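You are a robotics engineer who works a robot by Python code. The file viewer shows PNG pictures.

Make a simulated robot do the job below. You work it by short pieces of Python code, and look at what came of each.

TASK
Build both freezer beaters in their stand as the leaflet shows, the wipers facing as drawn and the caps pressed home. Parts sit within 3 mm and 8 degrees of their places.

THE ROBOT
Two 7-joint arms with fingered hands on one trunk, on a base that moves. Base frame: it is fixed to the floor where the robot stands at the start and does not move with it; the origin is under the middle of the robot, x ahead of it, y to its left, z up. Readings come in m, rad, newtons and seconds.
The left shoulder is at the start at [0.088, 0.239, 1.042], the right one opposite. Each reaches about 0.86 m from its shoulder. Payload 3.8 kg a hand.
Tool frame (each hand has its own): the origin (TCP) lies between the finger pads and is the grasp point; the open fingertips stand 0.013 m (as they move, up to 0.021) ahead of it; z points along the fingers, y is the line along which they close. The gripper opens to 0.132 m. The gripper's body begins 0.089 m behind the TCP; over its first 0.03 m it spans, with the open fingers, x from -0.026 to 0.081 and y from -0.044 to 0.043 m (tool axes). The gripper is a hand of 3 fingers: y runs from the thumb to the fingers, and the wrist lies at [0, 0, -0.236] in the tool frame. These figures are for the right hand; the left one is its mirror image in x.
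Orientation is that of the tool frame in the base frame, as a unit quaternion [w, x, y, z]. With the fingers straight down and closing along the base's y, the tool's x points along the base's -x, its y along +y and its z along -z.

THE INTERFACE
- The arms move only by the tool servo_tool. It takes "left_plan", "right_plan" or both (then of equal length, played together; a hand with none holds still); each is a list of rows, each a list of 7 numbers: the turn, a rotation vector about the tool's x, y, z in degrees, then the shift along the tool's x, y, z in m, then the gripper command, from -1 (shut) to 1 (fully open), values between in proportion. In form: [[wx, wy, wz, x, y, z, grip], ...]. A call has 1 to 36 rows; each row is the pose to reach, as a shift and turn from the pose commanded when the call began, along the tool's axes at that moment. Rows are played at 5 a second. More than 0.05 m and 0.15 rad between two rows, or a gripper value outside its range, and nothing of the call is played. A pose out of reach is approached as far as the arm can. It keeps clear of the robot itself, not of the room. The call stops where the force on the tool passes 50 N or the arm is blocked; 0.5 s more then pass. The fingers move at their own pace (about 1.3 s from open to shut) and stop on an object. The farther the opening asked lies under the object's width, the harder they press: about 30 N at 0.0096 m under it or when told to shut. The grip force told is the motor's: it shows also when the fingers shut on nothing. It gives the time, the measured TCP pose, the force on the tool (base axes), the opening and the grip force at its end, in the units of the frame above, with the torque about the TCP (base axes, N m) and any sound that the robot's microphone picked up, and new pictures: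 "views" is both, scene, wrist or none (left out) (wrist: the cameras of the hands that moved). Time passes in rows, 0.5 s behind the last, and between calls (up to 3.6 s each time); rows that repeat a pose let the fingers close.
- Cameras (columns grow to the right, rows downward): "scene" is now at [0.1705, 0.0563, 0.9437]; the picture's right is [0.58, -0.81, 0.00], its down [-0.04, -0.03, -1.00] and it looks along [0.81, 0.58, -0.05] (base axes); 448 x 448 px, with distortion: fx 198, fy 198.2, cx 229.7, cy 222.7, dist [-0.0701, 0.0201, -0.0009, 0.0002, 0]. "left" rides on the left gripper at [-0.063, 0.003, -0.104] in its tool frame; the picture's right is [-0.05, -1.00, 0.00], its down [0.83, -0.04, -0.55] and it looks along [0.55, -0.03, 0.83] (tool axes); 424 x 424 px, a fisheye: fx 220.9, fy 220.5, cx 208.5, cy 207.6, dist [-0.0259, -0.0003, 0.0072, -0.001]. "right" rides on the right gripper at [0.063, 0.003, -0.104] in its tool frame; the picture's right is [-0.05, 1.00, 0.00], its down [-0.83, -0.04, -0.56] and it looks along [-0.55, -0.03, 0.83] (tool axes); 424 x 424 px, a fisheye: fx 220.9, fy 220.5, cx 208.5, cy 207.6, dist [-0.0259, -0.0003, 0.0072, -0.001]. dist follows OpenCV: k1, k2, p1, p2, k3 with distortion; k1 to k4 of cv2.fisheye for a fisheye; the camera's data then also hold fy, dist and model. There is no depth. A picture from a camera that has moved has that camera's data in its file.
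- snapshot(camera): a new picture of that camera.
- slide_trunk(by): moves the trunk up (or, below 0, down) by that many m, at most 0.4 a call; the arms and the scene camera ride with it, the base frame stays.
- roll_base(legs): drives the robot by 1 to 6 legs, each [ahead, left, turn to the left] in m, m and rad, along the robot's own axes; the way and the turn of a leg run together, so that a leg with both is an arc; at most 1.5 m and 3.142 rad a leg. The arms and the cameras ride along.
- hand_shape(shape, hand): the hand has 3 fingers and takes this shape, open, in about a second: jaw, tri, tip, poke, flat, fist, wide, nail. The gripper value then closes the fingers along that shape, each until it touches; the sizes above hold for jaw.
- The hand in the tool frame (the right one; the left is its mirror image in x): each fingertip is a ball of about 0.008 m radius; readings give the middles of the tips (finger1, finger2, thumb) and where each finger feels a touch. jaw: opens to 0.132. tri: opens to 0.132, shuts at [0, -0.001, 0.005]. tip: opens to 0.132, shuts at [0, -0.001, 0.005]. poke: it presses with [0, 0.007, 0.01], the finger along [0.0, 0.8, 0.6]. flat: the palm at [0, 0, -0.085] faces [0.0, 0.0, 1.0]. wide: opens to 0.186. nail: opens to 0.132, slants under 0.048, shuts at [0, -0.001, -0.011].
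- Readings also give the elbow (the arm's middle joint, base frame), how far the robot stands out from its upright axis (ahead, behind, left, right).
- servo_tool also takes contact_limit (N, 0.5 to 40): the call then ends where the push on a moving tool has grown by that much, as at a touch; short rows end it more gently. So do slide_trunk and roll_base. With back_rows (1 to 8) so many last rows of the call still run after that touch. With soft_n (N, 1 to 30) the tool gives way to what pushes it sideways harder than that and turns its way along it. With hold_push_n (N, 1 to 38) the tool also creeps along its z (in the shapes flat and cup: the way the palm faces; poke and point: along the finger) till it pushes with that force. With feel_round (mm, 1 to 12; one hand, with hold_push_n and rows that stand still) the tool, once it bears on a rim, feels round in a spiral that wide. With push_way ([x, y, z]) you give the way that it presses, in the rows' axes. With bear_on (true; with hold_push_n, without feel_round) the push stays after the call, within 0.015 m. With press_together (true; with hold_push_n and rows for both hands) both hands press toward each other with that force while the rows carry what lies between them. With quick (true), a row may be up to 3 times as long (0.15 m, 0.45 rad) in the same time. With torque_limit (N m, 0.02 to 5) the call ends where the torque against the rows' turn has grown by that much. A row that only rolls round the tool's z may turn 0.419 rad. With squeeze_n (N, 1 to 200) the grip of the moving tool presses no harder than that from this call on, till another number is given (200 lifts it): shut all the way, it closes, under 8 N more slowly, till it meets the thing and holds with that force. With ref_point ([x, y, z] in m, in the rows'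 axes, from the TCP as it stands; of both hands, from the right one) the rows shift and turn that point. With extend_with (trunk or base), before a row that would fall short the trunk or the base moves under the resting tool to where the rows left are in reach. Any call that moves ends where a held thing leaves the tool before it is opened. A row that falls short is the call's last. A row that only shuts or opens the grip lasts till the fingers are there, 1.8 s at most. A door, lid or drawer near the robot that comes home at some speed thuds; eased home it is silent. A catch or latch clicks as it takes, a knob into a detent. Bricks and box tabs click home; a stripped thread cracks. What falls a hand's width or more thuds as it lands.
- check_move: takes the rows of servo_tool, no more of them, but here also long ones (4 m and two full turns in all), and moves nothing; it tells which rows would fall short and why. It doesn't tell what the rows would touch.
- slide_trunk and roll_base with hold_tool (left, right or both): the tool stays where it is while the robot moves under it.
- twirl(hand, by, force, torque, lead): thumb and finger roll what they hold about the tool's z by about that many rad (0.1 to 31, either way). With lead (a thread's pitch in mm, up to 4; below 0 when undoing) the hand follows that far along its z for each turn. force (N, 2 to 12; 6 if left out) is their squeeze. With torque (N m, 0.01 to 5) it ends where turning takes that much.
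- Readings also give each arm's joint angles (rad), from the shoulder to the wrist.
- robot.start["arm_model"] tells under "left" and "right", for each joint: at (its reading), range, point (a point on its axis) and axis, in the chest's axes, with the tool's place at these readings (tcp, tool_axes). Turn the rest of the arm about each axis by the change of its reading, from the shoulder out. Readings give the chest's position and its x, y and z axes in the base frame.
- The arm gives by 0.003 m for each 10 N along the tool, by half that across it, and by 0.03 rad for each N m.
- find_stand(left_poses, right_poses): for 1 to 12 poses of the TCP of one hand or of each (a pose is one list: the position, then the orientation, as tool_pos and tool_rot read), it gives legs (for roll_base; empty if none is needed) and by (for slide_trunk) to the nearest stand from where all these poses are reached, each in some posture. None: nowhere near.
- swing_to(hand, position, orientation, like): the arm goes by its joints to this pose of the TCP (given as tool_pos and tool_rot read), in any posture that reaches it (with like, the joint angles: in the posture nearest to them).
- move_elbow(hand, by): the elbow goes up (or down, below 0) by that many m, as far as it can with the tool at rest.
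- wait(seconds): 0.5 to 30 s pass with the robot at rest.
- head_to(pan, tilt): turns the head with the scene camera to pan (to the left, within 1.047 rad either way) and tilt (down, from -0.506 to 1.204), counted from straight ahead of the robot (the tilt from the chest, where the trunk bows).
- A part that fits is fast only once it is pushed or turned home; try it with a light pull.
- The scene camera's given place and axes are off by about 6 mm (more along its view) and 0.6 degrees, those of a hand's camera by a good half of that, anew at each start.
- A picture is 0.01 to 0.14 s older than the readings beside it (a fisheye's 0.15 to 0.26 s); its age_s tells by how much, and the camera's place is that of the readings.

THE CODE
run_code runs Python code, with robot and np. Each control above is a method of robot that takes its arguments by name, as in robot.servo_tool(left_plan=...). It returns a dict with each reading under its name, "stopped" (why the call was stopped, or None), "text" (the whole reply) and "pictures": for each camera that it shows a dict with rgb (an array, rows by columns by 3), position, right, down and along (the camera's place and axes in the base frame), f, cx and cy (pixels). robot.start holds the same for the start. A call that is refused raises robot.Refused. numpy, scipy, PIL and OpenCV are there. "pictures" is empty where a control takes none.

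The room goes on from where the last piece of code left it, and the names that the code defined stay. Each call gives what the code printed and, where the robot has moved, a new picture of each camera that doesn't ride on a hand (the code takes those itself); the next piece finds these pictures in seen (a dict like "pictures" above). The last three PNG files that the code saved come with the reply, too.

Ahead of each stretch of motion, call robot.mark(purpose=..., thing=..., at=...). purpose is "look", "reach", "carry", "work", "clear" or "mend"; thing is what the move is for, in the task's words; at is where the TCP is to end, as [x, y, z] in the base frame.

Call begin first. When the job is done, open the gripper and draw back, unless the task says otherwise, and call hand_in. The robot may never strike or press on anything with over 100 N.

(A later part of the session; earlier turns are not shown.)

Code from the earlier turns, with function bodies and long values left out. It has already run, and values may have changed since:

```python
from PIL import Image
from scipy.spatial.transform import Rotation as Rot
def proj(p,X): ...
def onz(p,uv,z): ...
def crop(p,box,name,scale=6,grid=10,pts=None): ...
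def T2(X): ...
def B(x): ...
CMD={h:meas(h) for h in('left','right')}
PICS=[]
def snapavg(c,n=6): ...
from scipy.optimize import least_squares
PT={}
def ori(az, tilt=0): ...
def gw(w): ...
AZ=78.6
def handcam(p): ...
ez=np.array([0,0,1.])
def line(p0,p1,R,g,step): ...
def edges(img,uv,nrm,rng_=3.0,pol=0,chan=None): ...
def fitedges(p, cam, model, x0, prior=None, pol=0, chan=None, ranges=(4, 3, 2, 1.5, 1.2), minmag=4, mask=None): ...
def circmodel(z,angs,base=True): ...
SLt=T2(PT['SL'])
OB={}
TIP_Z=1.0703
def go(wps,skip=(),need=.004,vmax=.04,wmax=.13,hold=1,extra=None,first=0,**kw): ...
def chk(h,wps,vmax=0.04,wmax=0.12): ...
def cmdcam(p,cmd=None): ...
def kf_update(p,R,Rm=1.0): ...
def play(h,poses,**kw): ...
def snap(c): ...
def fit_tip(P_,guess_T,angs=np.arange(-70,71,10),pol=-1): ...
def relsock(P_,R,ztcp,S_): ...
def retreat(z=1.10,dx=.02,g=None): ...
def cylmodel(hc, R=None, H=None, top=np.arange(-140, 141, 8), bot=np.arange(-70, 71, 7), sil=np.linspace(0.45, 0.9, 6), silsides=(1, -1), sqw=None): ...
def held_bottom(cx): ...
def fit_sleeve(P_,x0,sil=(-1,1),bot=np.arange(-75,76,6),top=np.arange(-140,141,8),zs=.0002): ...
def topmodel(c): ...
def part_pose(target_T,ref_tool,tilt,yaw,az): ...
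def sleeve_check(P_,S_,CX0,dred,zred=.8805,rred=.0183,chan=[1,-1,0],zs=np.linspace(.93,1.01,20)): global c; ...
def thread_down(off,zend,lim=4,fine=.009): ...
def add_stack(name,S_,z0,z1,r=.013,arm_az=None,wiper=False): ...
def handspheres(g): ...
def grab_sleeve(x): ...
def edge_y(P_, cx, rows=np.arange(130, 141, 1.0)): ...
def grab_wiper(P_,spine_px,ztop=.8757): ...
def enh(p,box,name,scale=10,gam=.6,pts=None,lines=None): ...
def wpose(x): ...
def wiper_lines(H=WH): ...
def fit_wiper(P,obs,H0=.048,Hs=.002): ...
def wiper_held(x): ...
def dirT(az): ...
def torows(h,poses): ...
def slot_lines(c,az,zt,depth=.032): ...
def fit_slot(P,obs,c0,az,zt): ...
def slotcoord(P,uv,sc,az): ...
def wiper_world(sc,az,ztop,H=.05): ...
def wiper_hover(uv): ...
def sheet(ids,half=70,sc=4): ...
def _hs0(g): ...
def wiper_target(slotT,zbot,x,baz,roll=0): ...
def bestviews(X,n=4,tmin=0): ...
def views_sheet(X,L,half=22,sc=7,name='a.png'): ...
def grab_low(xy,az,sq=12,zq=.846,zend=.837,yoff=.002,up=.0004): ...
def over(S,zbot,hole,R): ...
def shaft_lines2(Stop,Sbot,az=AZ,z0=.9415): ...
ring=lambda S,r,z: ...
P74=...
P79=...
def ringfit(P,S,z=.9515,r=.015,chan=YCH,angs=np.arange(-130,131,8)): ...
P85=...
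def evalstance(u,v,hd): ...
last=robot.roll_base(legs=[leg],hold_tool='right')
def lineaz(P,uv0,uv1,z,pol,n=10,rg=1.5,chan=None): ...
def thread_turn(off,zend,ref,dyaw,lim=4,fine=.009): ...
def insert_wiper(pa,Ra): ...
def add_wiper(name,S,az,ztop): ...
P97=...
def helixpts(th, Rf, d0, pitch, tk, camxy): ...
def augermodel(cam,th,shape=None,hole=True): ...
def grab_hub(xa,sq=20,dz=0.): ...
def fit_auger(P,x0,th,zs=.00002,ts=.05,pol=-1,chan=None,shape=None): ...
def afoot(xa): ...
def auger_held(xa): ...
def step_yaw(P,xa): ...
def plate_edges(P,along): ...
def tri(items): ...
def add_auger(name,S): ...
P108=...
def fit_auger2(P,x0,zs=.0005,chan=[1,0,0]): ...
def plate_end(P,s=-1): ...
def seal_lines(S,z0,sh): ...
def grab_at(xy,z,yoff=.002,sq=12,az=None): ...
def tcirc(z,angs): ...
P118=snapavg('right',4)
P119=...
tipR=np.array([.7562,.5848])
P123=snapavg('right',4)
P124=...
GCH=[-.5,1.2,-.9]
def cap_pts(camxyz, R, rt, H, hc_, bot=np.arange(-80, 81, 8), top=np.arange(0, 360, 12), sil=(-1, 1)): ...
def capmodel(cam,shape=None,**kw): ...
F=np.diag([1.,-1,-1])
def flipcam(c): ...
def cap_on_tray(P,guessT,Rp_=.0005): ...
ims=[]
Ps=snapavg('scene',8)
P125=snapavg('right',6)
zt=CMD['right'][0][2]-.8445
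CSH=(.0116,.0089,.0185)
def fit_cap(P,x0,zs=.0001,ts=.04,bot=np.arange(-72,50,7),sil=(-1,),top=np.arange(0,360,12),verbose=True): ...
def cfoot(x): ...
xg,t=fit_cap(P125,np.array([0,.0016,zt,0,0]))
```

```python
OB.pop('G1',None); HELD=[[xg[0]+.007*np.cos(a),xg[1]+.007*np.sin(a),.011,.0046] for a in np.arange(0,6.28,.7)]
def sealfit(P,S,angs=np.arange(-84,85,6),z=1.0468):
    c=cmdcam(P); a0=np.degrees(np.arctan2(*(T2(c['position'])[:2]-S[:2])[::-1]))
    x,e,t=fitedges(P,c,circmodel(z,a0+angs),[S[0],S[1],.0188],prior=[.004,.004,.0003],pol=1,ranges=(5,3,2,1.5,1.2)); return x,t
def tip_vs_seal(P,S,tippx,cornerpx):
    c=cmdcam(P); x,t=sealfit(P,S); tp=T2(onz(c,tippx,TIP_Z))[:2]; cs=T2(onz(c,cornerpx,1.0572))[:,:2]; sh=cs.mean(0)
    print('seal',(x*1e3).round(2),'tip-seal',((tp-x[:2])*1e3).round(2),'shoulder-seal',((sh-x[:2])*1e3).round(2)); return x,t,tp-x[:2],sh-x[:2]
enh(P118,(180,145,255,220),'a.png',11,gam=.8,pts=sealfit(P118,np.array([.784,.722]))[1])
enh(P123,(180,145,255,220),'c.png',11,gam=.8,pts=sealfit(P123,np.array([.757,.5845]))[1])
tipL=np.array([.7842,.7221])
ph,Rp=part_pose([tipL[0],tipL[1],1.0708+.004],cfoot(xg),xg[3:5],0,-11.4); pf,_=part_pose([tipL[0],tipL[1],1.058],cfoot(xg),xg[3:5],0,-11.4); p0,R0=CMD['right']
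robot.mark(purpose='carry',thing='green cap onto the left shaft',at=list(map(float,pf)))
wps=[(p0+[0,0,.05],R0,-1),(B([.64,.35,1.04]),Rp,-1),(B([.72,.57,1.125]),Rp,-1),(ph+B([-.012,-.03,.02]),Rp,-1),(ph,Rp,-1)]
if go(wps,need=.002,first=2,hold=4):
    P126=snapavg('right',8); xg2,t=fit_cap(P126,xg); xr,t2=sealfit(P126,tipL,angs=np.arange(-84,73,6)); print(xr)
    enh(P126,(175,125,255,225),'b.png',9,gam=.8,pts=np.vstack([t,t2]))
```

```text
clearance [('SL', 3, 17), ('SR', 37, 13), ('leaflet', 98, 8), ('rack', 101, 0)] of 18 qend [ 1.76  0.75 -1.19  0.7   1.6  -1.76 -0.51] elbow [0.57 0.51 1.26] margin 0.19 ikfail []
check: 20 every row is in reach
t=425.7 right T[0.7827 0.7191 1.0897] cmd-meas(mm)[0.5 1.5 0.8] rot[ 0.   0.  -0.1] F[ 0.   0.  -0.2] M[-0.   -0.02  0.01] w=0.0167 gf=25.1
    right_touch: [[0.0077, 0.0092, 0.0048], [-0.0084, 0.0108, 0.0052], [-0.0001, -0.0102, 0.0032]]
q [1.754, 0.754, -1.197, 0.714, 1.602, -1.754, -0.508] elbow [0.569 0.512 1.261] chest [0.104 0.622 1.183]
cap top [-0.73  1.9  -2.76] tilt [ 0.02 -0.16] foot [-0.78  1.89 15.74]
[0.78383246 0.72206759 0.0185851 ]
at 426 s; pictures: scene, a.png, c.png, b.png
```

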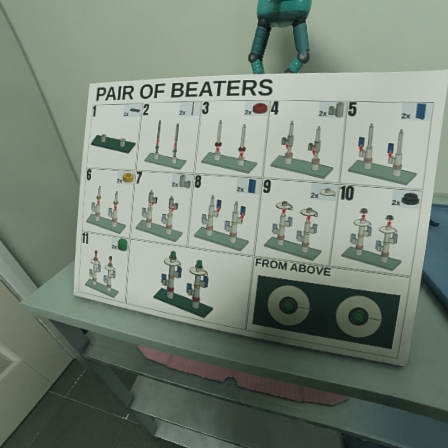

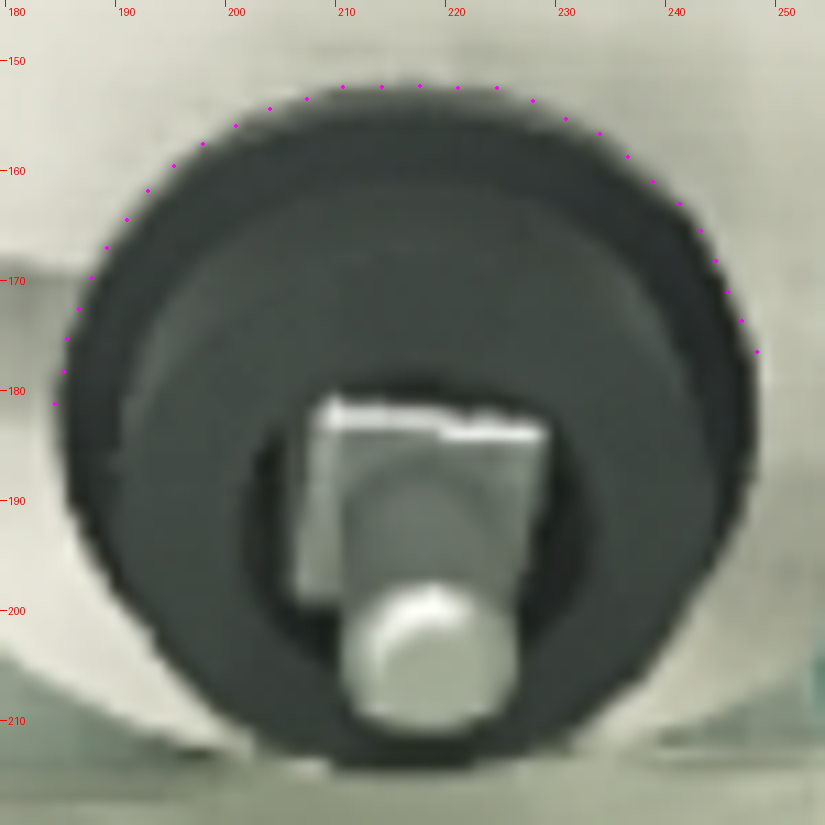

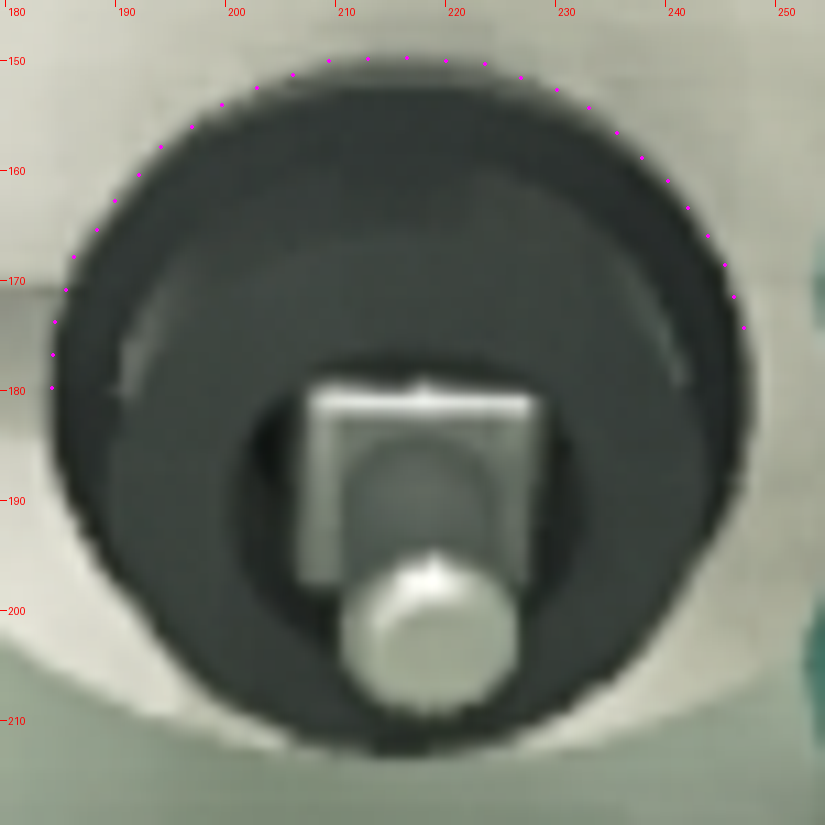

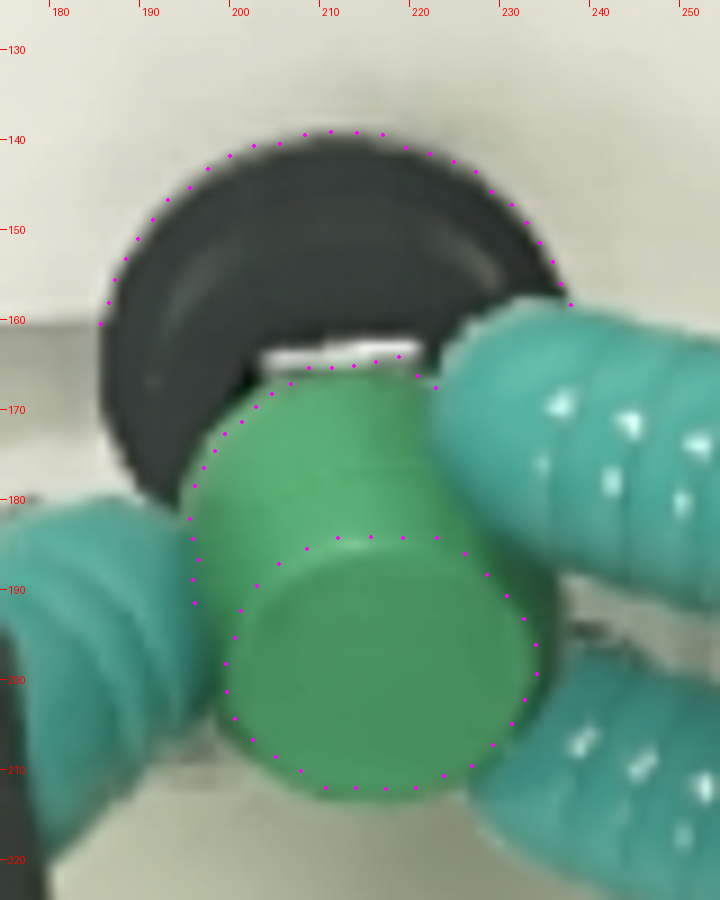

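```python
xL,_,dtL,dsL=tip_vs_seal(P118,np.array([.784,.722]),(218.5,205.0),[(229.3,183.5),(206.2,199.3)])
xR,_,dtR,dsR=tip_vs_seal(P123,np.array([.757,.5845]),(218.5,202.9),[(228.5,180.5),(206.6,197.6)])
c=cmdcam(P126); hc=handcam(P126); p0,R0=CMD['right']
e=T2(onz(c,[(203.3,164.4),(221.4,162.8)],1.0572))[:,:2]; w=np.linalg.norm(e[1]-e[0]); print('edge width',w)
e0=T2(onz(cmdcam(P118),[(208.3,182),(229.2,184)],1.0572))[:,:2]; print(np.linalg.norm(e0[1]-e0[0]))
tipA=xr[:2]+dtL; tipA2=xr[:2]+dsL; tipB=e.mean(0)+(xL[:2]+(dtL+dsL)/2-e0.mean(0)); print(tipA,tipA2,tipB)
for P in (P125,P126):
    th_=np.r_[np.arange(-84,-20,6)]; 
    x,er,t=fitedges(P,hc,capmodel(hc,CSH,bot=np.arange(-84,45,6),sil=(),top=np.array([])),np.r_[xg2[:3],0,0],prior=[.00003,.00003,.00003,.05,.05],pol=0,ranges=(2,1.5,1.2)); print(np.degrees(x[3:]).round(2),(cfoot(x)*1e3).round(2),er)
enh(P126,(188,155,243,220),'b.png',14,gam=.9,pts=t,lines=[proj(hc,cfoot(x)+.0115*np.array([[np.cos(a),np.sin(a),0] for a in np.linspace(0,6.29,40)]))])
for f_ in (cfoot(xg),cfoot(xg2),cfoot(x)): print(T2(p0+R0@f_))
```

```text
seal [783.05 722.23  18.54] tip-seal [1.31 0.14] shoulder-seal [0.89 0.18]
seal [755.04 583.87  18.49] tip-seal [1.27 0.43] shoulder-seal [0.68 0.43]
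edge width 0.011963214142251368
0.011424018978179512
[0.78514222 0.72220588] [0.78472344 0.72224743] [0.78455563 0.72208558]
[2.76 1.14] [-0.36  1.01 15.72] 0.1502220004855036
[1.76 2.42] [ 0.06  1.33 15.72] 0.31348968347446804
[0.7841967  0.72187733 1.07457904]
[0.78456058 0.72255295 1.07458902]
[0.7836319  0.72216967 1.074589  ]
at 426 s; pictures: b.png
```

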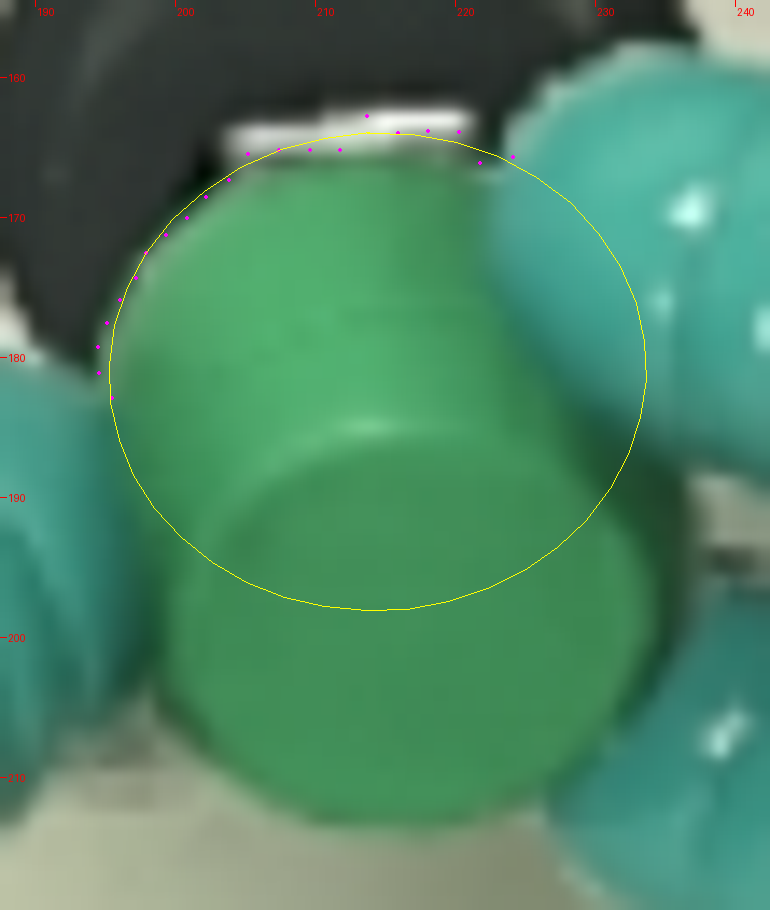

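```python
p0,R0=CMD['right']; p1=p0+B([.0004,.00035,-.001]); p2=p1.copy(); p2[2]=1.058+.0157-.002
rr=play('right',[(p1,R0,-1.)]+line(p1,p2,R0,-1.,.0015),contact_limit=4)
print('cap foot z',CMD['right'][0][2]-.0157); print([l for l in rr['text'].split('\n') if not l.startswith(('left','right','chest','head','trunk','robot','stands'))])
P127=snapavg('right',6); enh(P127,(175,135,255,225),'b.png',9,gam=.8)
```

```text
t=429.1 right T[0.7831 0.7207 1.0756] cmd-meas(mm)[0.5 0.  0. ] rot[ 0.   0.  -0.1] F[-1.   0.6  1.6] M[ 0.02 -0.02  0.  ] w=0.0167 gf=25.1
    right_touch: [[0.0076, 0.0091, 0.0035], [-0.0083, 0.0111, 0.0046], [0.0008, -0.01, 0.0032]]
    heard: snap
    stopped in row 13 (right hand): the force on the tool changed by as much as was asked; the commanded pose now lies on the row's line, as far along as the tool got
cap foot z 1.0598999999999998
['time_s: 429.1', 'heard: snap', "stopped in row 13 (right hand): the force on the tool changed by as much as was asked; the commanded pose now lies on the row's line, as far along as the tool got"]
at 429 s; pictures: scene, b.png
```

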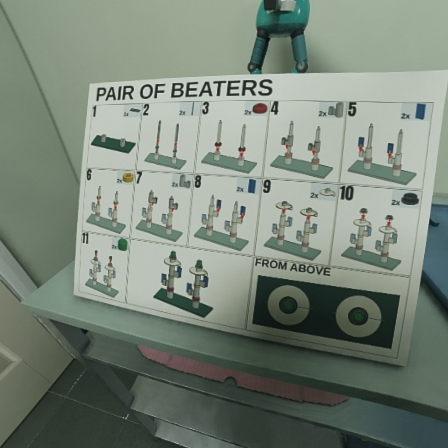

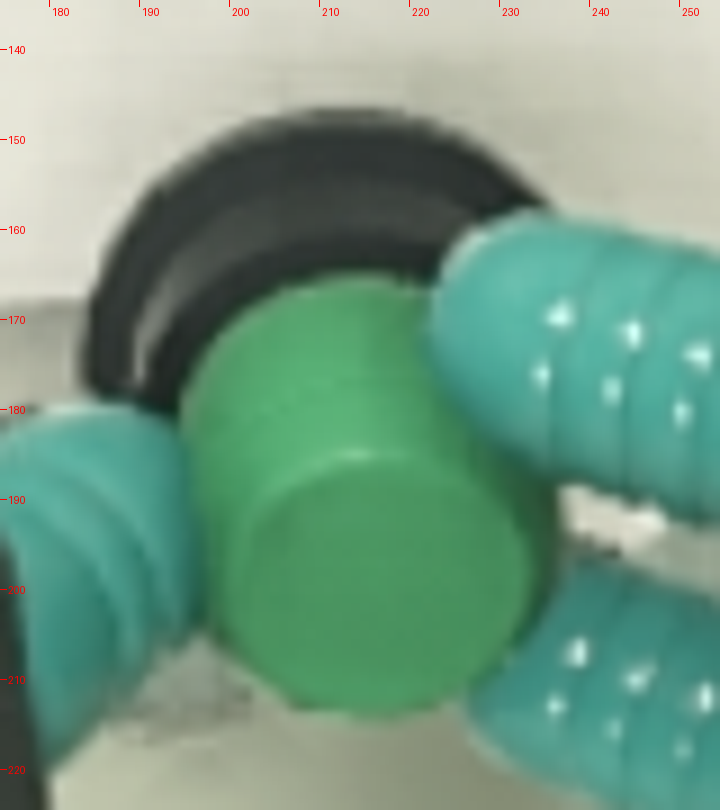

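```python
p0,R0=CMD['right']
robot.mark(purpose='work',thing='press the left cap home',at=list(map(float,p0-[0,0,.002])))
rr=play('right',line(p0,p0-[0,0,.006],R0,-1.,.001),contact_limit=11)
print('cap foot z',rr['right_tool_pos'][2]-.0157)
P128=snapavg('right',6); enh(P128,(175,135,255,225),'b.png',9,gam=.8)
```

```text
t=431.1 right T[0.7836 0.7211 1.0754] cmd-meas(mm)[-0.1 -0.4  0. ] rot[-0.3  0.1 -0.1] F[0.4 0.6 2.1] M[-0.02 -0.03  0.01] w=0.0168 gf=24.9
    right_touch: [[0.0078, 0.0095, 0.0041], [-0.0075, 0.0105, 0.0048], [0.0, -0.0107, 0.0026]]
    stopped in row 6 (right hand): the force on the tool changed by as much as was asked; the commanded pose now lies on the row's line, as far along as the tool got
cap foot z 1.0596999999999999
at 431 s; pictures: scene, b.png
```

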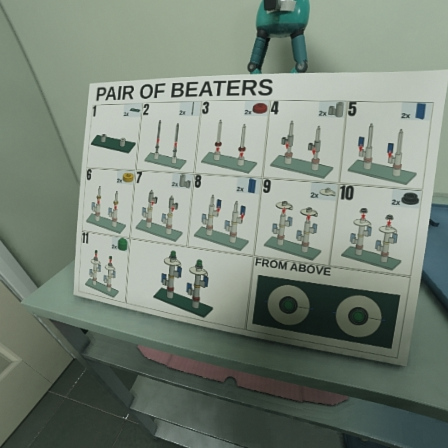

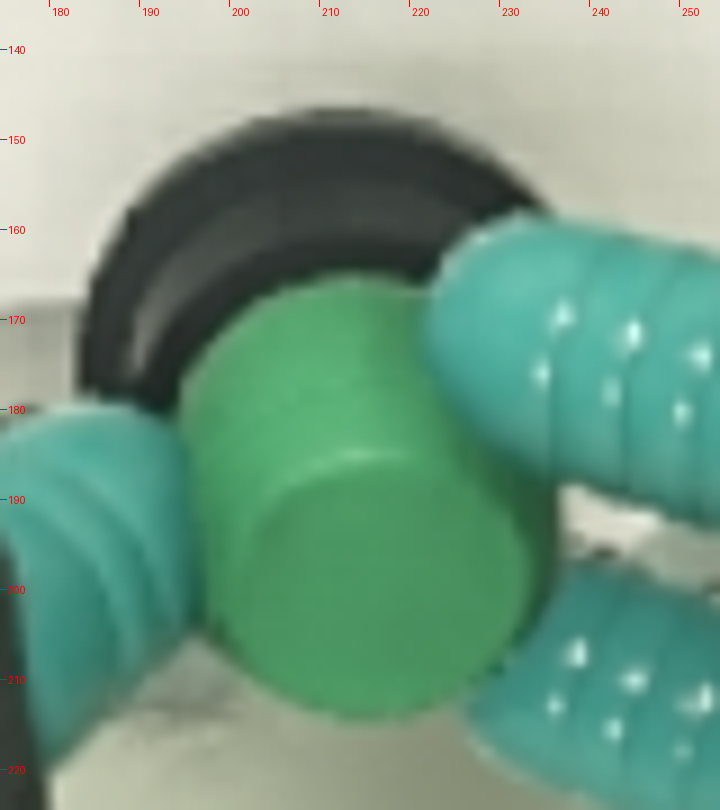

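```python
p0,R0=CMD['right']; g=gw(.036)
robot.mark(purpose='clear',thing='green cap on the left shaft',at=list(map(float,[p0[0],p0[1],1.11])))
rr=play('right',[(p0,R0,g)]*3); HELD=[]; add_stack('SL',SLt,1.059,1.0785,.0115)
P129=snapavg('right',4); enh(P129,(175,135,255,225),'b.png',7,gam=.8)
r_=OB['rim']; m=(np.abs(r_[:,0]-.66)<.02)&(r_[:,1]<.1); print(r_[m].min(0),r_[m].max(0))
Ps=[p for p in (P74,P79,P85,P119)]
ids=[(0,[i for i,q in enumerate(PICS) if q is p][0],0,0) for p in Ps]
views_sheet(B([.6615,.0098,.8255]),ids,45,4,'a.png')
```

```text
t=432.6 right T[0.7843 0.7209 1.0733] cmd-meas(mm)[-0.6 -0.2  1.9] rot[-0.3  0.1 -0.1] F[ 0.9 -0.4  0.7] M[-0.01  0.    0.02] w=0.0373 gf=0.1
[ 0.64238095 -0.024       0.83      ] [ 0.67779762 -0.019       0.838     ]
at 433 s; pictures: scene, b.png, a.png
```

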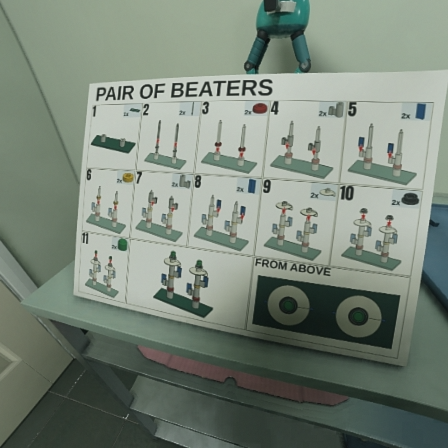

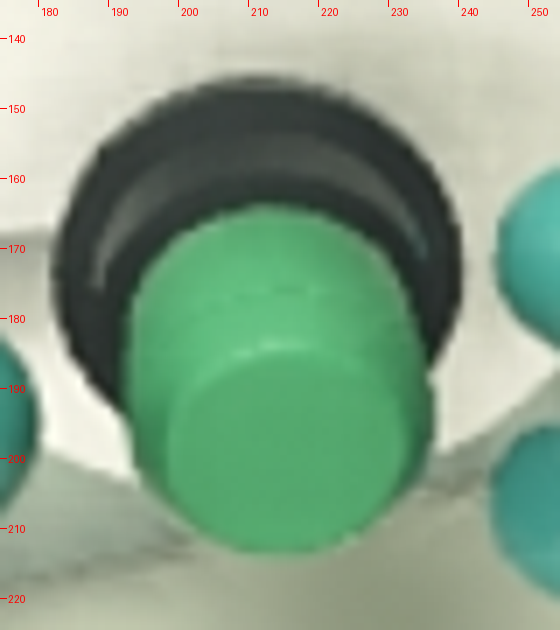

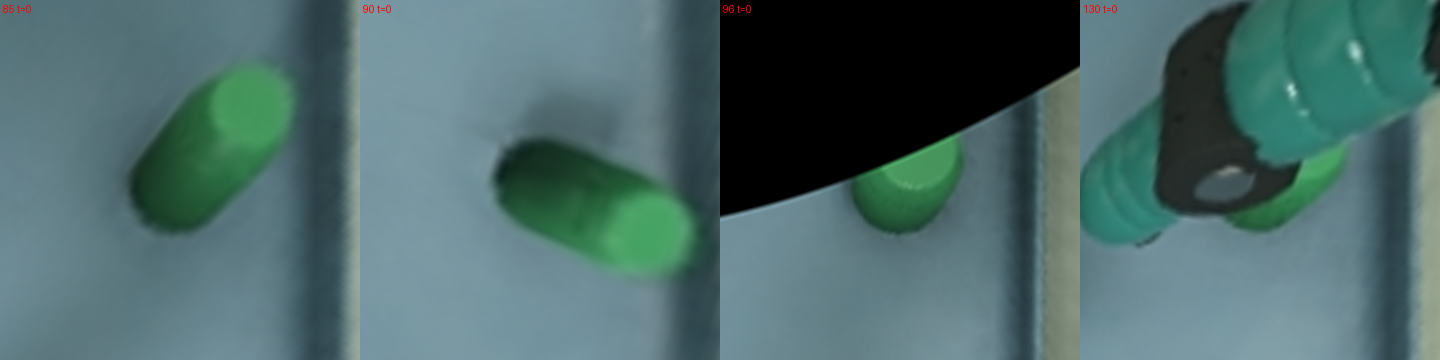

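```python
g2T=np.array([.6612,.0098]); Rp=ori(-92); phv=B([g2T[0],g2T[1],.874])-Rp@[0,.002,0]; p0,R0=CMD['right']
robot.mark(purpose='reach',thing='second green cap',at=list(map(float,[phv[0],phv[1],.841])))
wps=[(p0+[0,0,.025],R0,g),(p0+B([-.008,-.008,.04]),ori(-14),g),(B([.70,.55,1.115]),ori(-35),g),(B([.665,.08,.97]),ori(-88),g),(phv+[0,0,.035],Rp,g),(phv,Rp,g)]
if go(wps,need=.002,hold=4,first=1,extra=[(phv-[0,0,.033],Rp,g)],skip=('G2',)):
    P130=snapavg('right',6); Image.fromarray(P130['rgb']).resize((848,848),Image.BICUBIC).save('c.png')
    S,R_c,e,t=cap_on_tray(P130,g2T); print(S,R_c,e)
    enh(P130,(185,130,245,190),'b.png',10,gam=.9,pts=t)
    p0,R0=CMD['right']; chk('right',[(p0-[0,0,.034],R0,g)])
```

```text
clearance [('rim', 7, 22), ('SL', 23, 0), ('SR', 33, 4), ('leaflet', 100, 5)] of 23 qend [ 0.8   1.73 -1.91  0.81  2.78 -0.99 -0.62] elbow [0.46 0.18 1.22] margin 0.09 ikfail []
check: 24 every row is in reach
t=438.1 right T[0.6569 0.0088 0.8744] cmd-meas(mm)[ 2.3  1.1 -0.4] rot[ 0.3 -0.4 -0. ] F[-0.1 -0.3 -0.4] M[-0.01  0.01  0.02] w=0.0373 gf=0.0
q [0.829, 1.808, -1.845, 0.864, 2.655, -1.035, -0.562] elbow [0.444 0.176 1.241] chest [0.104 0.622 1.184]
[0.66127582 0.01058037 0.84550002] 0.011669320809419638 0.07483996275662405
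check: 2 every row is in reach
at 438 s; pictures: scene, c.png, b.png
```

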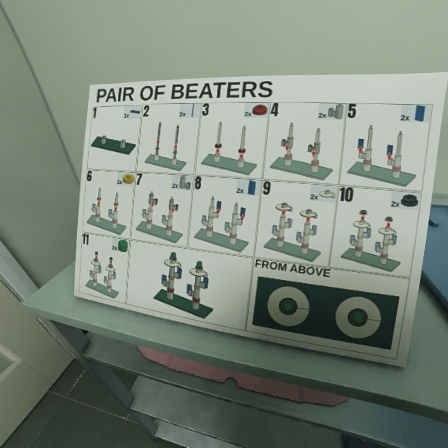

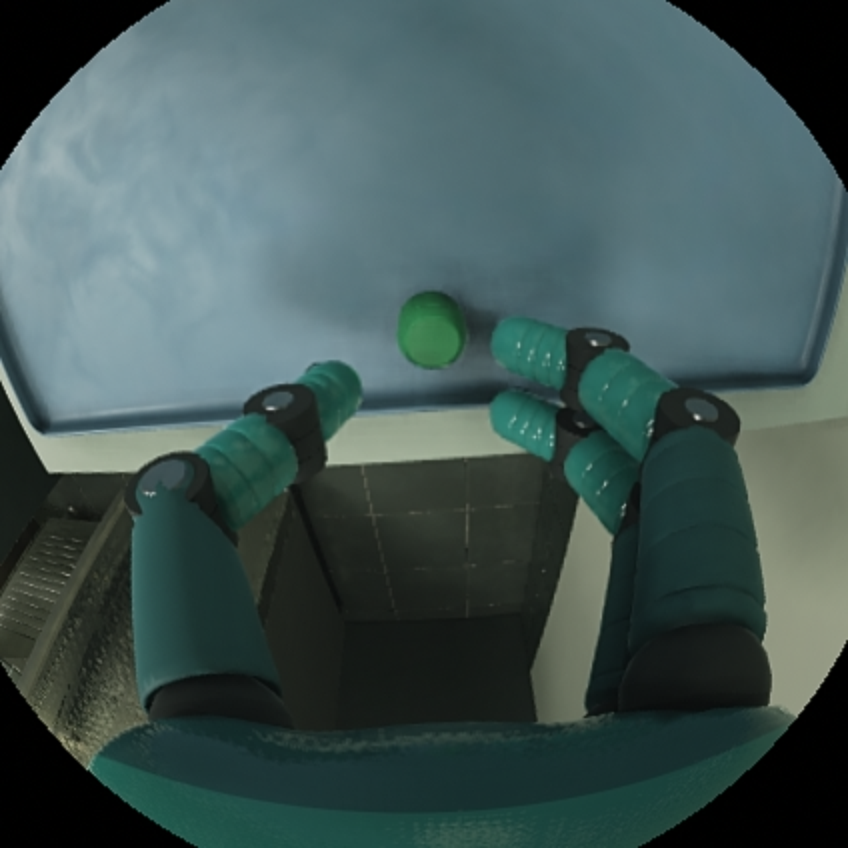

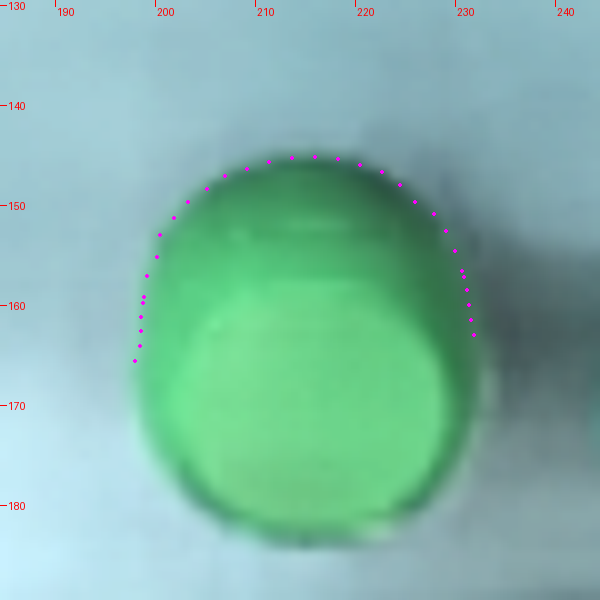

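```python
grab_at([S[0],S[1]-.0003],.8412,yoff=.0016,sq=25)
P131=snapavg('right',6); zt=CMD['right'][0][2]-.8445; print(zt)
xg,t=fit_cap(P131,np.array([0,.0016,zt,0,0])); enh(P131,(180,150,255,230),'a.png',9,gam=.9,pts=t)
assert abs(xg[0])<.002 and last['right_grip_force']>10 and last['right_width']>.013 and np.abs(xg[3:]).max()<.09
OB.pop('G2',None); HELD=[[xg[0]+.007*np.cos(a),xg[1]+.007*np.sin(a),.011,.0046] for a in np.arange(0,6.28,.7)]
tipR=np.array([.7560,.5840])
ph,Rp=part_pose([tipR[0],tipR[1],1.0708+.005],cfoot(xg),xg[3:5],0,-101.4); pf,_=part_pose([tipR[0],tipR[1],1.0595],cfoot(xg),xg[3:5],0,-101.4); p0,R0=CMD['right']
robot.mark(purpose='carry',thing='green cap onto the right shaft',at=list(map(float,pf)))
wps=[(p0+[0,0,.05],R0,-1),(B([.695,.26,1.04]),Rp,-1),(B([.735,.47,1.105]),Rp,-1),(ph+B([-.006,-.03,.015]),Rp,-1),(ph,Rp,-1)]
if go(wps,need=.002,first=2,hold=4):
    P132=snapavg('right',8); xg2,t=fit_cap(P132,xg); xr,t2=sealfit(P132,tipR,angs=np.arange(-84,73,6)); print(xr)
    enh(P132,(175,125,255,225),'b.png',9,gam=.8,pts=np.vstack([t,t2]))
    enh(P132,(188,150,243,220),'c.png',14,gam=.9)
```

```text
t=441.1 right T[0.6608 0.0114 0.8419] cmd-meas(mm)[-1.1 -1.1 -0.7] rot[ 0.2 -0.3 -0. ] F[ 0.3 -0.5 -0.4] M[ 0.01  0.03 -0.03] w=0.0174 gf=17.2
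    right_touch: [[0.0065, 0.0076, 0.0045], [-0.0084, 0.0102, 0.0049], [-0.0012, -0.0113, 0.0039]]
[[0.0122, 0.0121, 0.0034], [-0.0121, 0.015, 0.0056], [0.0, -0.018, 0.0033]]
-0.0032923985574749848
cap top [-2.04  0.13 -3.3 ] tilt [-0.37  0.79] foot [-1.79  0.25 15.19]
Traceback (most recent call last):
  File "code185", line 4, in <module>
    assert abs(xg[0])<.002 and last['right_grip_force']>10 and last['right_width']>.013 and np.abs(xg[3:]).max()<.09
           ^^^^^^^^^^^^^^^^^^^^^^^^^^^^^^^^^^^^^^^^^^^^^^^^^^^^^^^^^^^^^^^^^^^^^^^^^^^^^^^^^^^^^^^^^^^^^^^^^^^^^^^^^
AssertionError
at 441 s; pictures: scene, a.png
```

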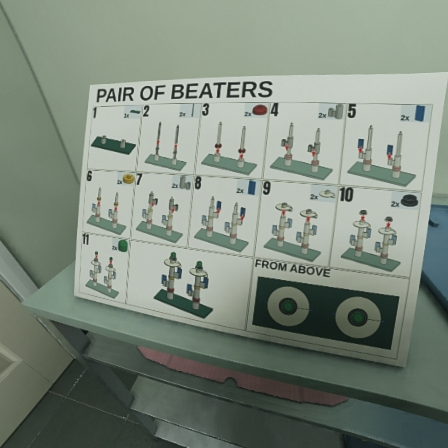

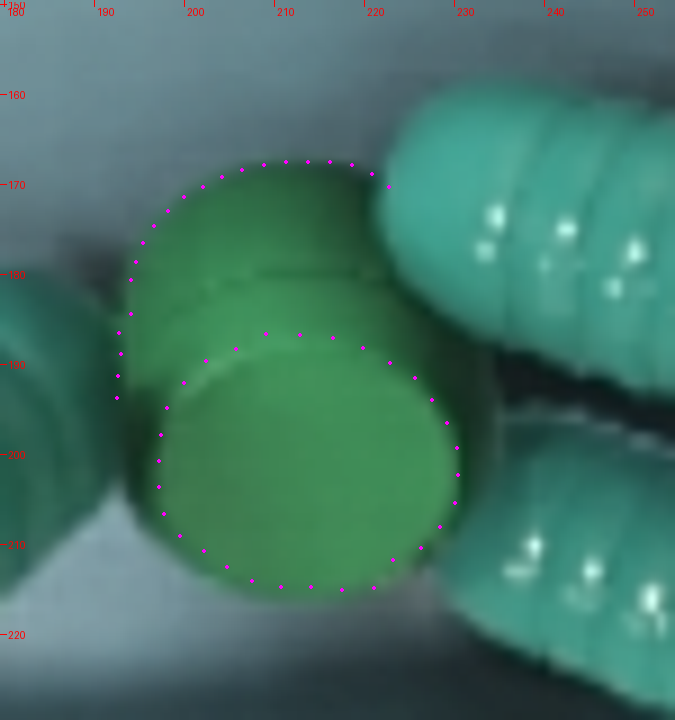

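```python
OB.pop('G2',None); HELD=[[xg[0]+.007*np.cos(a),xg[1]+.007*np.sin(a),.0105,.0046] for a in np.arange(0,6.28,.7)]
tipR=np.array([.7560,.5840]); xg[3:5]=np.radians([.7,.5])
ph,Rp=part_pose([tipR[0],tipR[1],1.0708+.005],cfoot(xg),xg[3:5],0,-101.4); pf,_=part_pose([tipR[0],tipR[1],1.0595],cfoot(xg),xg[3:5],0,-101.4); p0,R0=CMD['right']
robot.mark(purpose='carry',thing='green cap onto the right shaft',at=list(map(float,pf)))
wps=[(p0+[0,0,.05],R0,-1),(B([.695,.26,1.04]),Rp,-1),(B([.735,.47,1.105]),Rp,-1),(ph+B([-.006,-.03,.015]),Rp,-1),(ph,Rp,-1)]
if go(wps,need=.002,first=2,hold=4):
    P132=snapavg('right',8); xg2,t=fit_cap(P132,xg); xr,t2=sealfit(P132,tipR,angs=np.arange(-84,73,6)); print(xr)
    enh(P132,(175,125,255,225),'b.png',9,gam=.8,pts=np.vstack([t,t2]))
    enh(P132,(188,150,243,220),'c.png',14,gam=.9)
```

```text
clearance [('SR', 4, 16), ('rim', 75, 0), ('SL', 89, 16), ('leaflet', 121, 13)] of 17 qend [ 1.61  1.2  -1.16  1.28  1.69 -1.78  1.17] elbow [0.57 0.36 1.26] margin 0.21 ikfail []
check: 19 every row is in reach
t=445.8 right T[0.7566 0.5863 1.0932] cmd-meas(mm)[-0.3 -0.3 -2.2] rot[-0.1 -0.2  0.1] F[0.5 1.  0.5] M[-0.03  0.02  0.01] w=0.0163 gf=25.5
    right_touch: [[0.0067, 0.0077, 0.005], [-0.0092, 0.01, 0.005], [-0.0008, -0.0113, 0.0025]]
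q [1.593, 1.192, -1.091, 1.279, 1.658, -1.817, 1.178] elbow [0.57  0.365 1.254] chest [0.106 0.622 1.183]
cap top [-4.6   0.89 -1.23] tilt [0.8  7.08] foot [-2.32  0.63 17.12]
[0.75577449 0.58500164 0.01860957]
at 446 s; pictures: scene, b.png, c.png
```

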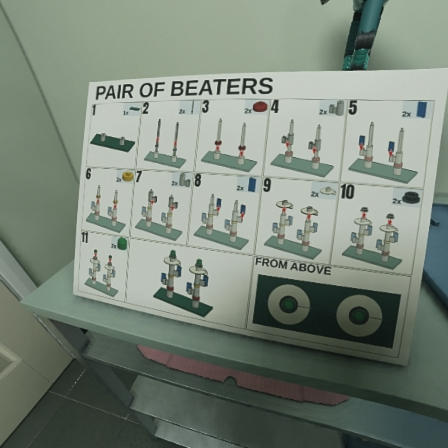

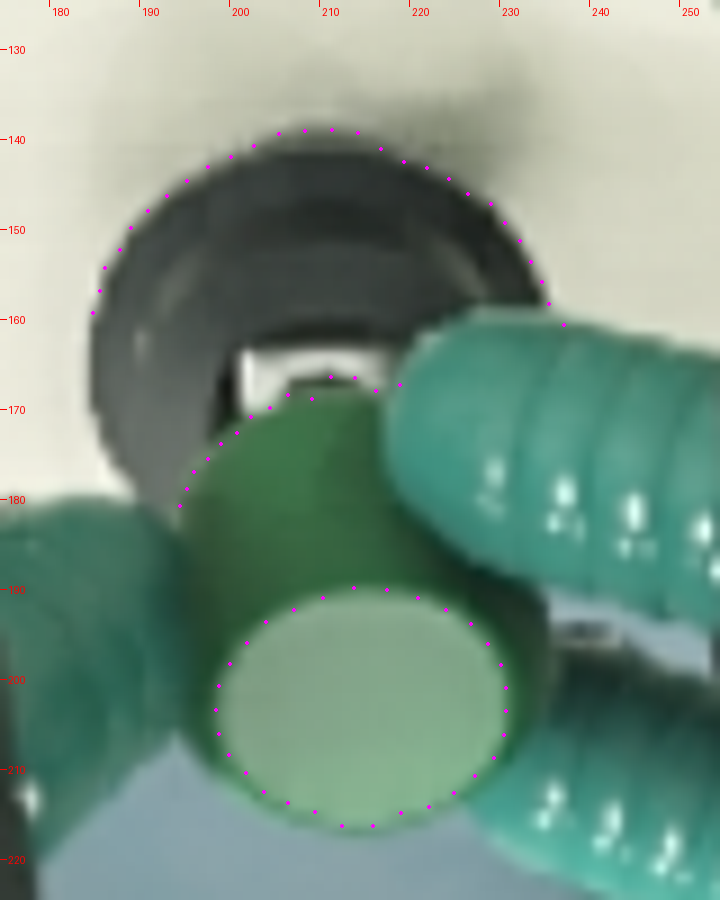

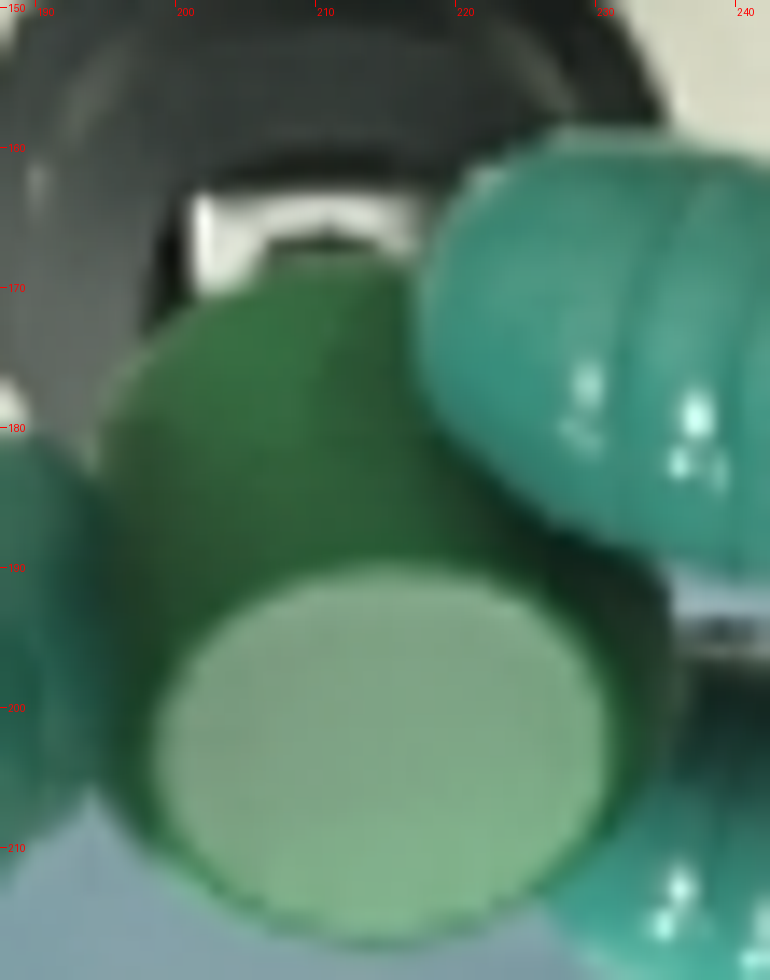

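```python
print(last['right_fingertips'],last['right_touch'])
def circ3(tips,pen=(0,0,0)):
    tips=np.array(tips); s=least_squares(lambda x:np.linalg.norm(tips[:,:2]-x[:2],axis=1)+np.array(pen)-x[2],[0,0,.019],x_scale=.001); return (s.x*1e3).round(2)
for P in (P125,P126,P127,P131,P132): print(P['state']['right_fingertips'],circ3(P['state']['right_fingertips']),P['state']['right_grip_force'])
hc=handcam(P132)
def capfit2(P,z,rt=.0087):
    hc=handcam(P); x0=np.array([-.003,.0009,z,0,.07,.0115,rt,.0185])
    x,e,t=fitedges(P,hc,capmodel(hc,bot=np.r_[np.arange(-80,-14,6),0,6,12],sil=()),x0,prior=[.004,.004,.000001,.2,.2,.000001,.0005,.000001],pol=0,ranges=(2,1.5,1.2),minmag=2)
    mid=x[:3]+Rot.from_rotvec([x[3],x[4],0]).as_matrix()@[0,0,.0045-z]
    print('z',z,(x[:3]*1e3).round(2),np.degrees(x[3:5]).round(1),'rt',(x[6]*1e3).round(2),'mid',(mid*1e3).round(2),'foot',(cfoot(x)*1e3).round(2),round(e,2)); return x,t
for z in (-.0045,-.0033,-.002,-.001): x,t=capfit2(P132,z)
enh(P132,(188,150,243,220),'c.png',14,gam=.9,pts=t)
print('ref'); capfit2(P129,-.0028); capfit2(P127,-.0028); capfit2(P131,-.0033);
```

```text
[[0.012, 0.0102, 0.0034], [-0.0116, 0.0144, 0.0047], [0.0003, -0.0169, 0.0029]] [[0.0067, 0.0077, 0.005], [-0.0092, 0.01, 0.005], [-0.0008, -0.0113, 0.0025]]
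[[0.0115, 0.0131, 0.0048], [-0.0119, 0.0149, 0.0048], [-0.0003, -0.0156, 0.0036]] [-1.16  1.53 17.15] 24.4
[[0.0112, 0.0128, 0.0038], [-0.0126, 0.0141, 0.0051], [-0.0003, -0.0156, 0.0036]] [-1.36  1.36 16.99] 25.1
[[0.0112, 0.0128, 0.0038], [-0.0126, 0.0141, 0.0051], [-0.0003, -0.0156, 0.0036]] [-1.36  1.36 16.99] 25.1
[[0.0122, 0.0121, 0.0034], [-0.0121, 0.015, 0.0056], [0.0, -0.018, 0.0033]] [-1.55  0.15 18.22] 17.2
[[0.012, 0.0102, 0.0034], [-0.0116, 0.0144, 0.0047], [0.0003, -0.0169, 0.0029]] [-1.96  0.15 17.2 ] 25.5
z -0.0045 [-2.56  0.86 -4.5 ] [-0.   5.4] rt 8.51 mid [-1.71  0.86  4.46] foot [-0.82  0.87 13.92] 0.18
z -0.0033 [-3.29  0.87 -3.3 ] [0.1 6.4] rt 8.64 mid [-2.41  0.86  4.45] foot [-1.22  0.85 15.08] 0.15
z -0.002 [-4.09  0.88 -2.  ] [0.4 7.1] rt 8.78 mid [-3.28  0.84  4.45] foot [-1.79  0.76 16.36] 0.14
z -0.001 [-4.7   0.88 -1.  ] [0.5 7.7] rt 8.89 mid [-3.96  0.83  4.45] foot [-2.21  0.71 17.33] 0.17
ref
z -0.0028 [-1.44  1.53 -2.8 ] [4.2 7.1] rt 9.86 mid [-0.54  1.    4.42] foot [ 0.86  0.19 15.51] 0.18
z -0.0028 [-1.86  1.68 -2.8 ] [2.6 5.1] rt 9.31 mid [-1.22  1.35  4.46] foot [-0.23  0.84 15.61] 0.25
z -0.0033 [-2.92  0.01 -3.3 ] [0.9 4.9] rt 9.19 mid [-2.26 -0.11  4.47] foot [-1.35 -0.28 15.13] 0.13
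at 446 s; pictures: c.png
```

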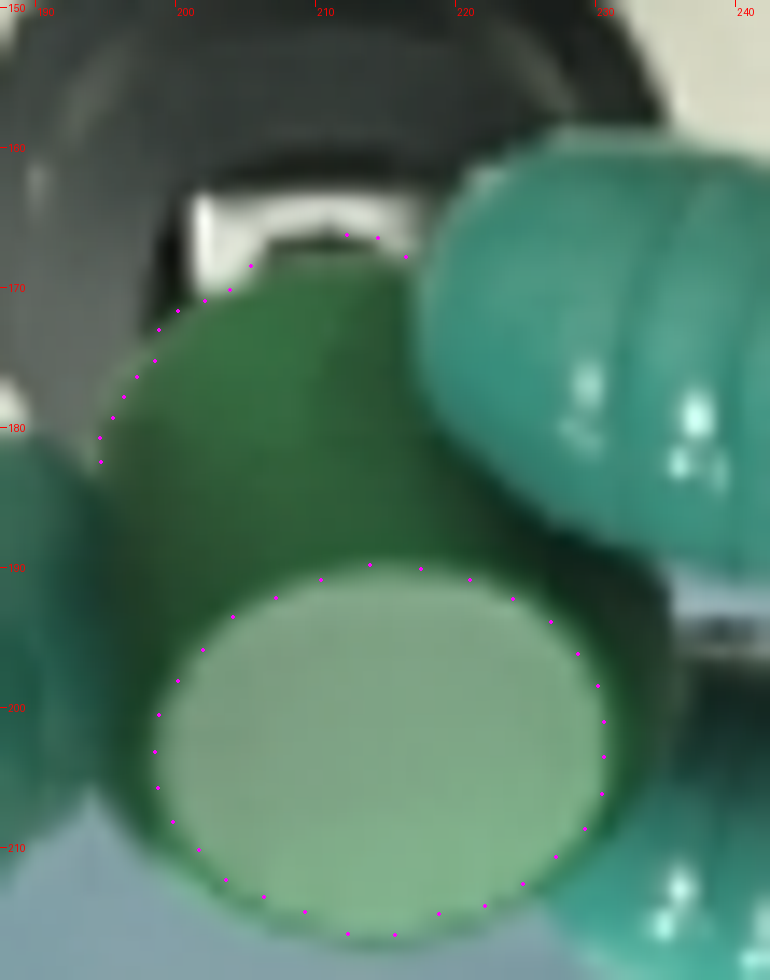

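```python
c=cmdcam(P132); p0,R0=CMD['right']
cor=T2(onz(c,(201.2,163.3),1.0572)); A=cor[:2]+.0057*(dirT(AZ-180-1)+dirT(AZ-90-1))[:2]
tb=T2(onz(c,(210.9,165.9),1.0572)); Bq=tb[:2]+.00375*dirT(AZ-180)[:2]
print(A,Bq,xr[:2]+[.0002,-.0001])
x,e,t=fitedges(P132,hc,tcirc(.0152,np.r_[np.arange(-84,-14,6)]),[-.002,.0007,.0115],prior=[.002,.002,.00005],pol=0,ranges=(1.5,1.2)); print(x*1e3)
print(onz(hc,(211.5,168.0),.0152)*1e3-[11.5,0,0], onz(hc,(194.5,183),.0152)*1e3+[0,11.5,0])
print('P126 ref',onz(hc,(213,165.4),.0157)*1e3-[11.5,0,0], onz(hc,(194.3,181),.0157)*1e3+[0,11.5,0])
xg3=np.array([-.0027,.0009,-.0033,np.radians(.7),np.radians(2.7)]); print(cfoot(xg3)*1e3,T2(p0+R0@cfoot(xg3)))
```

```text
[0.75542028 0.58504334] [0.75609218 0.584674  ] [0.75597449 0.58490164]
[-1.6975757   0.79279808 11.49998484]
[-2.17797166 -0.06538027 15.2       ] [ 0.11692713  0.8598774  15.2       ]
P126 ref [-0.79423645  0.87039612 15.7       ] [ 1.21385275  0.80431859 15.7       ]
[-1.82855234  0.67406913 15.17808254] [0.75684409 0.58391578 1.07635604]
at 446 s; pictures: none, as the robot has not moved
```

```python
foot=np.array([-.00205,.00105,.0152]); tip=np.array([.7558,.5849])
p1,R1=part_pose([tip[0],tip[1],1.0708+.003],foot,np.radians([.7,2.7]),0,-101.4); p2=p1-[0,0,.003+.0108+.0035]; print((T2(p1-p0)*1e3).round(1))
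rr=play('right',[(p1,R1,-1.),(p1,R1,-1.)]+line(p1,p2,R1,-1.,.0015),contact_limit=4)
print('cap foot z',T2(CMD['right'][0]+R1@foot))
P133=snapavg('right',6); enh(P133,(175,135,255,225),'b.png',9,gam=.8)
```

```text
[-1.3  1.8 -2.6]
t=448.9 right T[0.7568 0.5871 1.0738] cmd-meas(mm)[-1.7  0.8 -2.2] rot[-0.   0.1 -0.1] F[ 0.2 -0.1  0.7] M[ 0.01  0.01 -0.01] w=0.0164 gf=25.1
    right_touch: [[0.0072, 0.0078, 0.0046], [-0.0087, 0.0097, 0.0036], [-0.0009, -0.0106, 0.003]]
cap foot z [0.75604325 0.58479211 1.05684129]
at 449 s; pictures: scene, b.png
```

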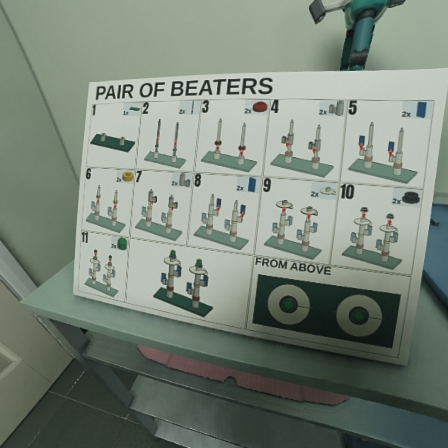

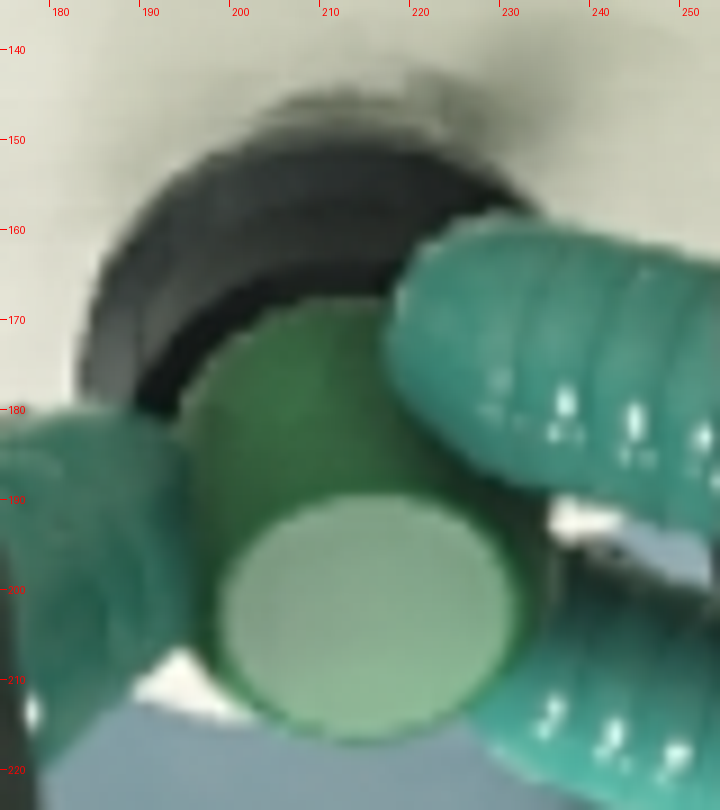

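```python
p0,R0=CMD['right']
robot.mark(purpose='work',thing='press the right cap home',at=list(map(float,p0-[0,0,.002])))
rr=play('right',line(p0,p0-[0,0,.007],R0,-1.,.001),contact_limit=11)
print('cap foot z',rr['right_tool_pos'][2]-.0152)
P134=snapavg('right',6); enh(P134,(175,135,255,225),'b.png',9,gam=.8)
```

```text
t=450.7 right T[0.7545 0.587  1.0741] cmd-meas(mm)[ 1.1  0.6 -2.2] rot[-0.3  0.4  0.1] F[0.1 0.1 3.3] M[ 0.01 -0.05 -0.04] w=0.0168 gf=24.7
    right_touch: [[0.0067, 0.0067, 0.0059], [-0.0091, 0.0112, 0.0046], [-0.0003, -0.0111, 0.0028]]
    heard: snap
    stopped in row 6 (right hand): the force on the tool changed by as much as was asked; the commanded pose now lies on the row's line, as far along as the tool got
cap foot z 1.0589
at 451 s; pictures: scene, b.png
```

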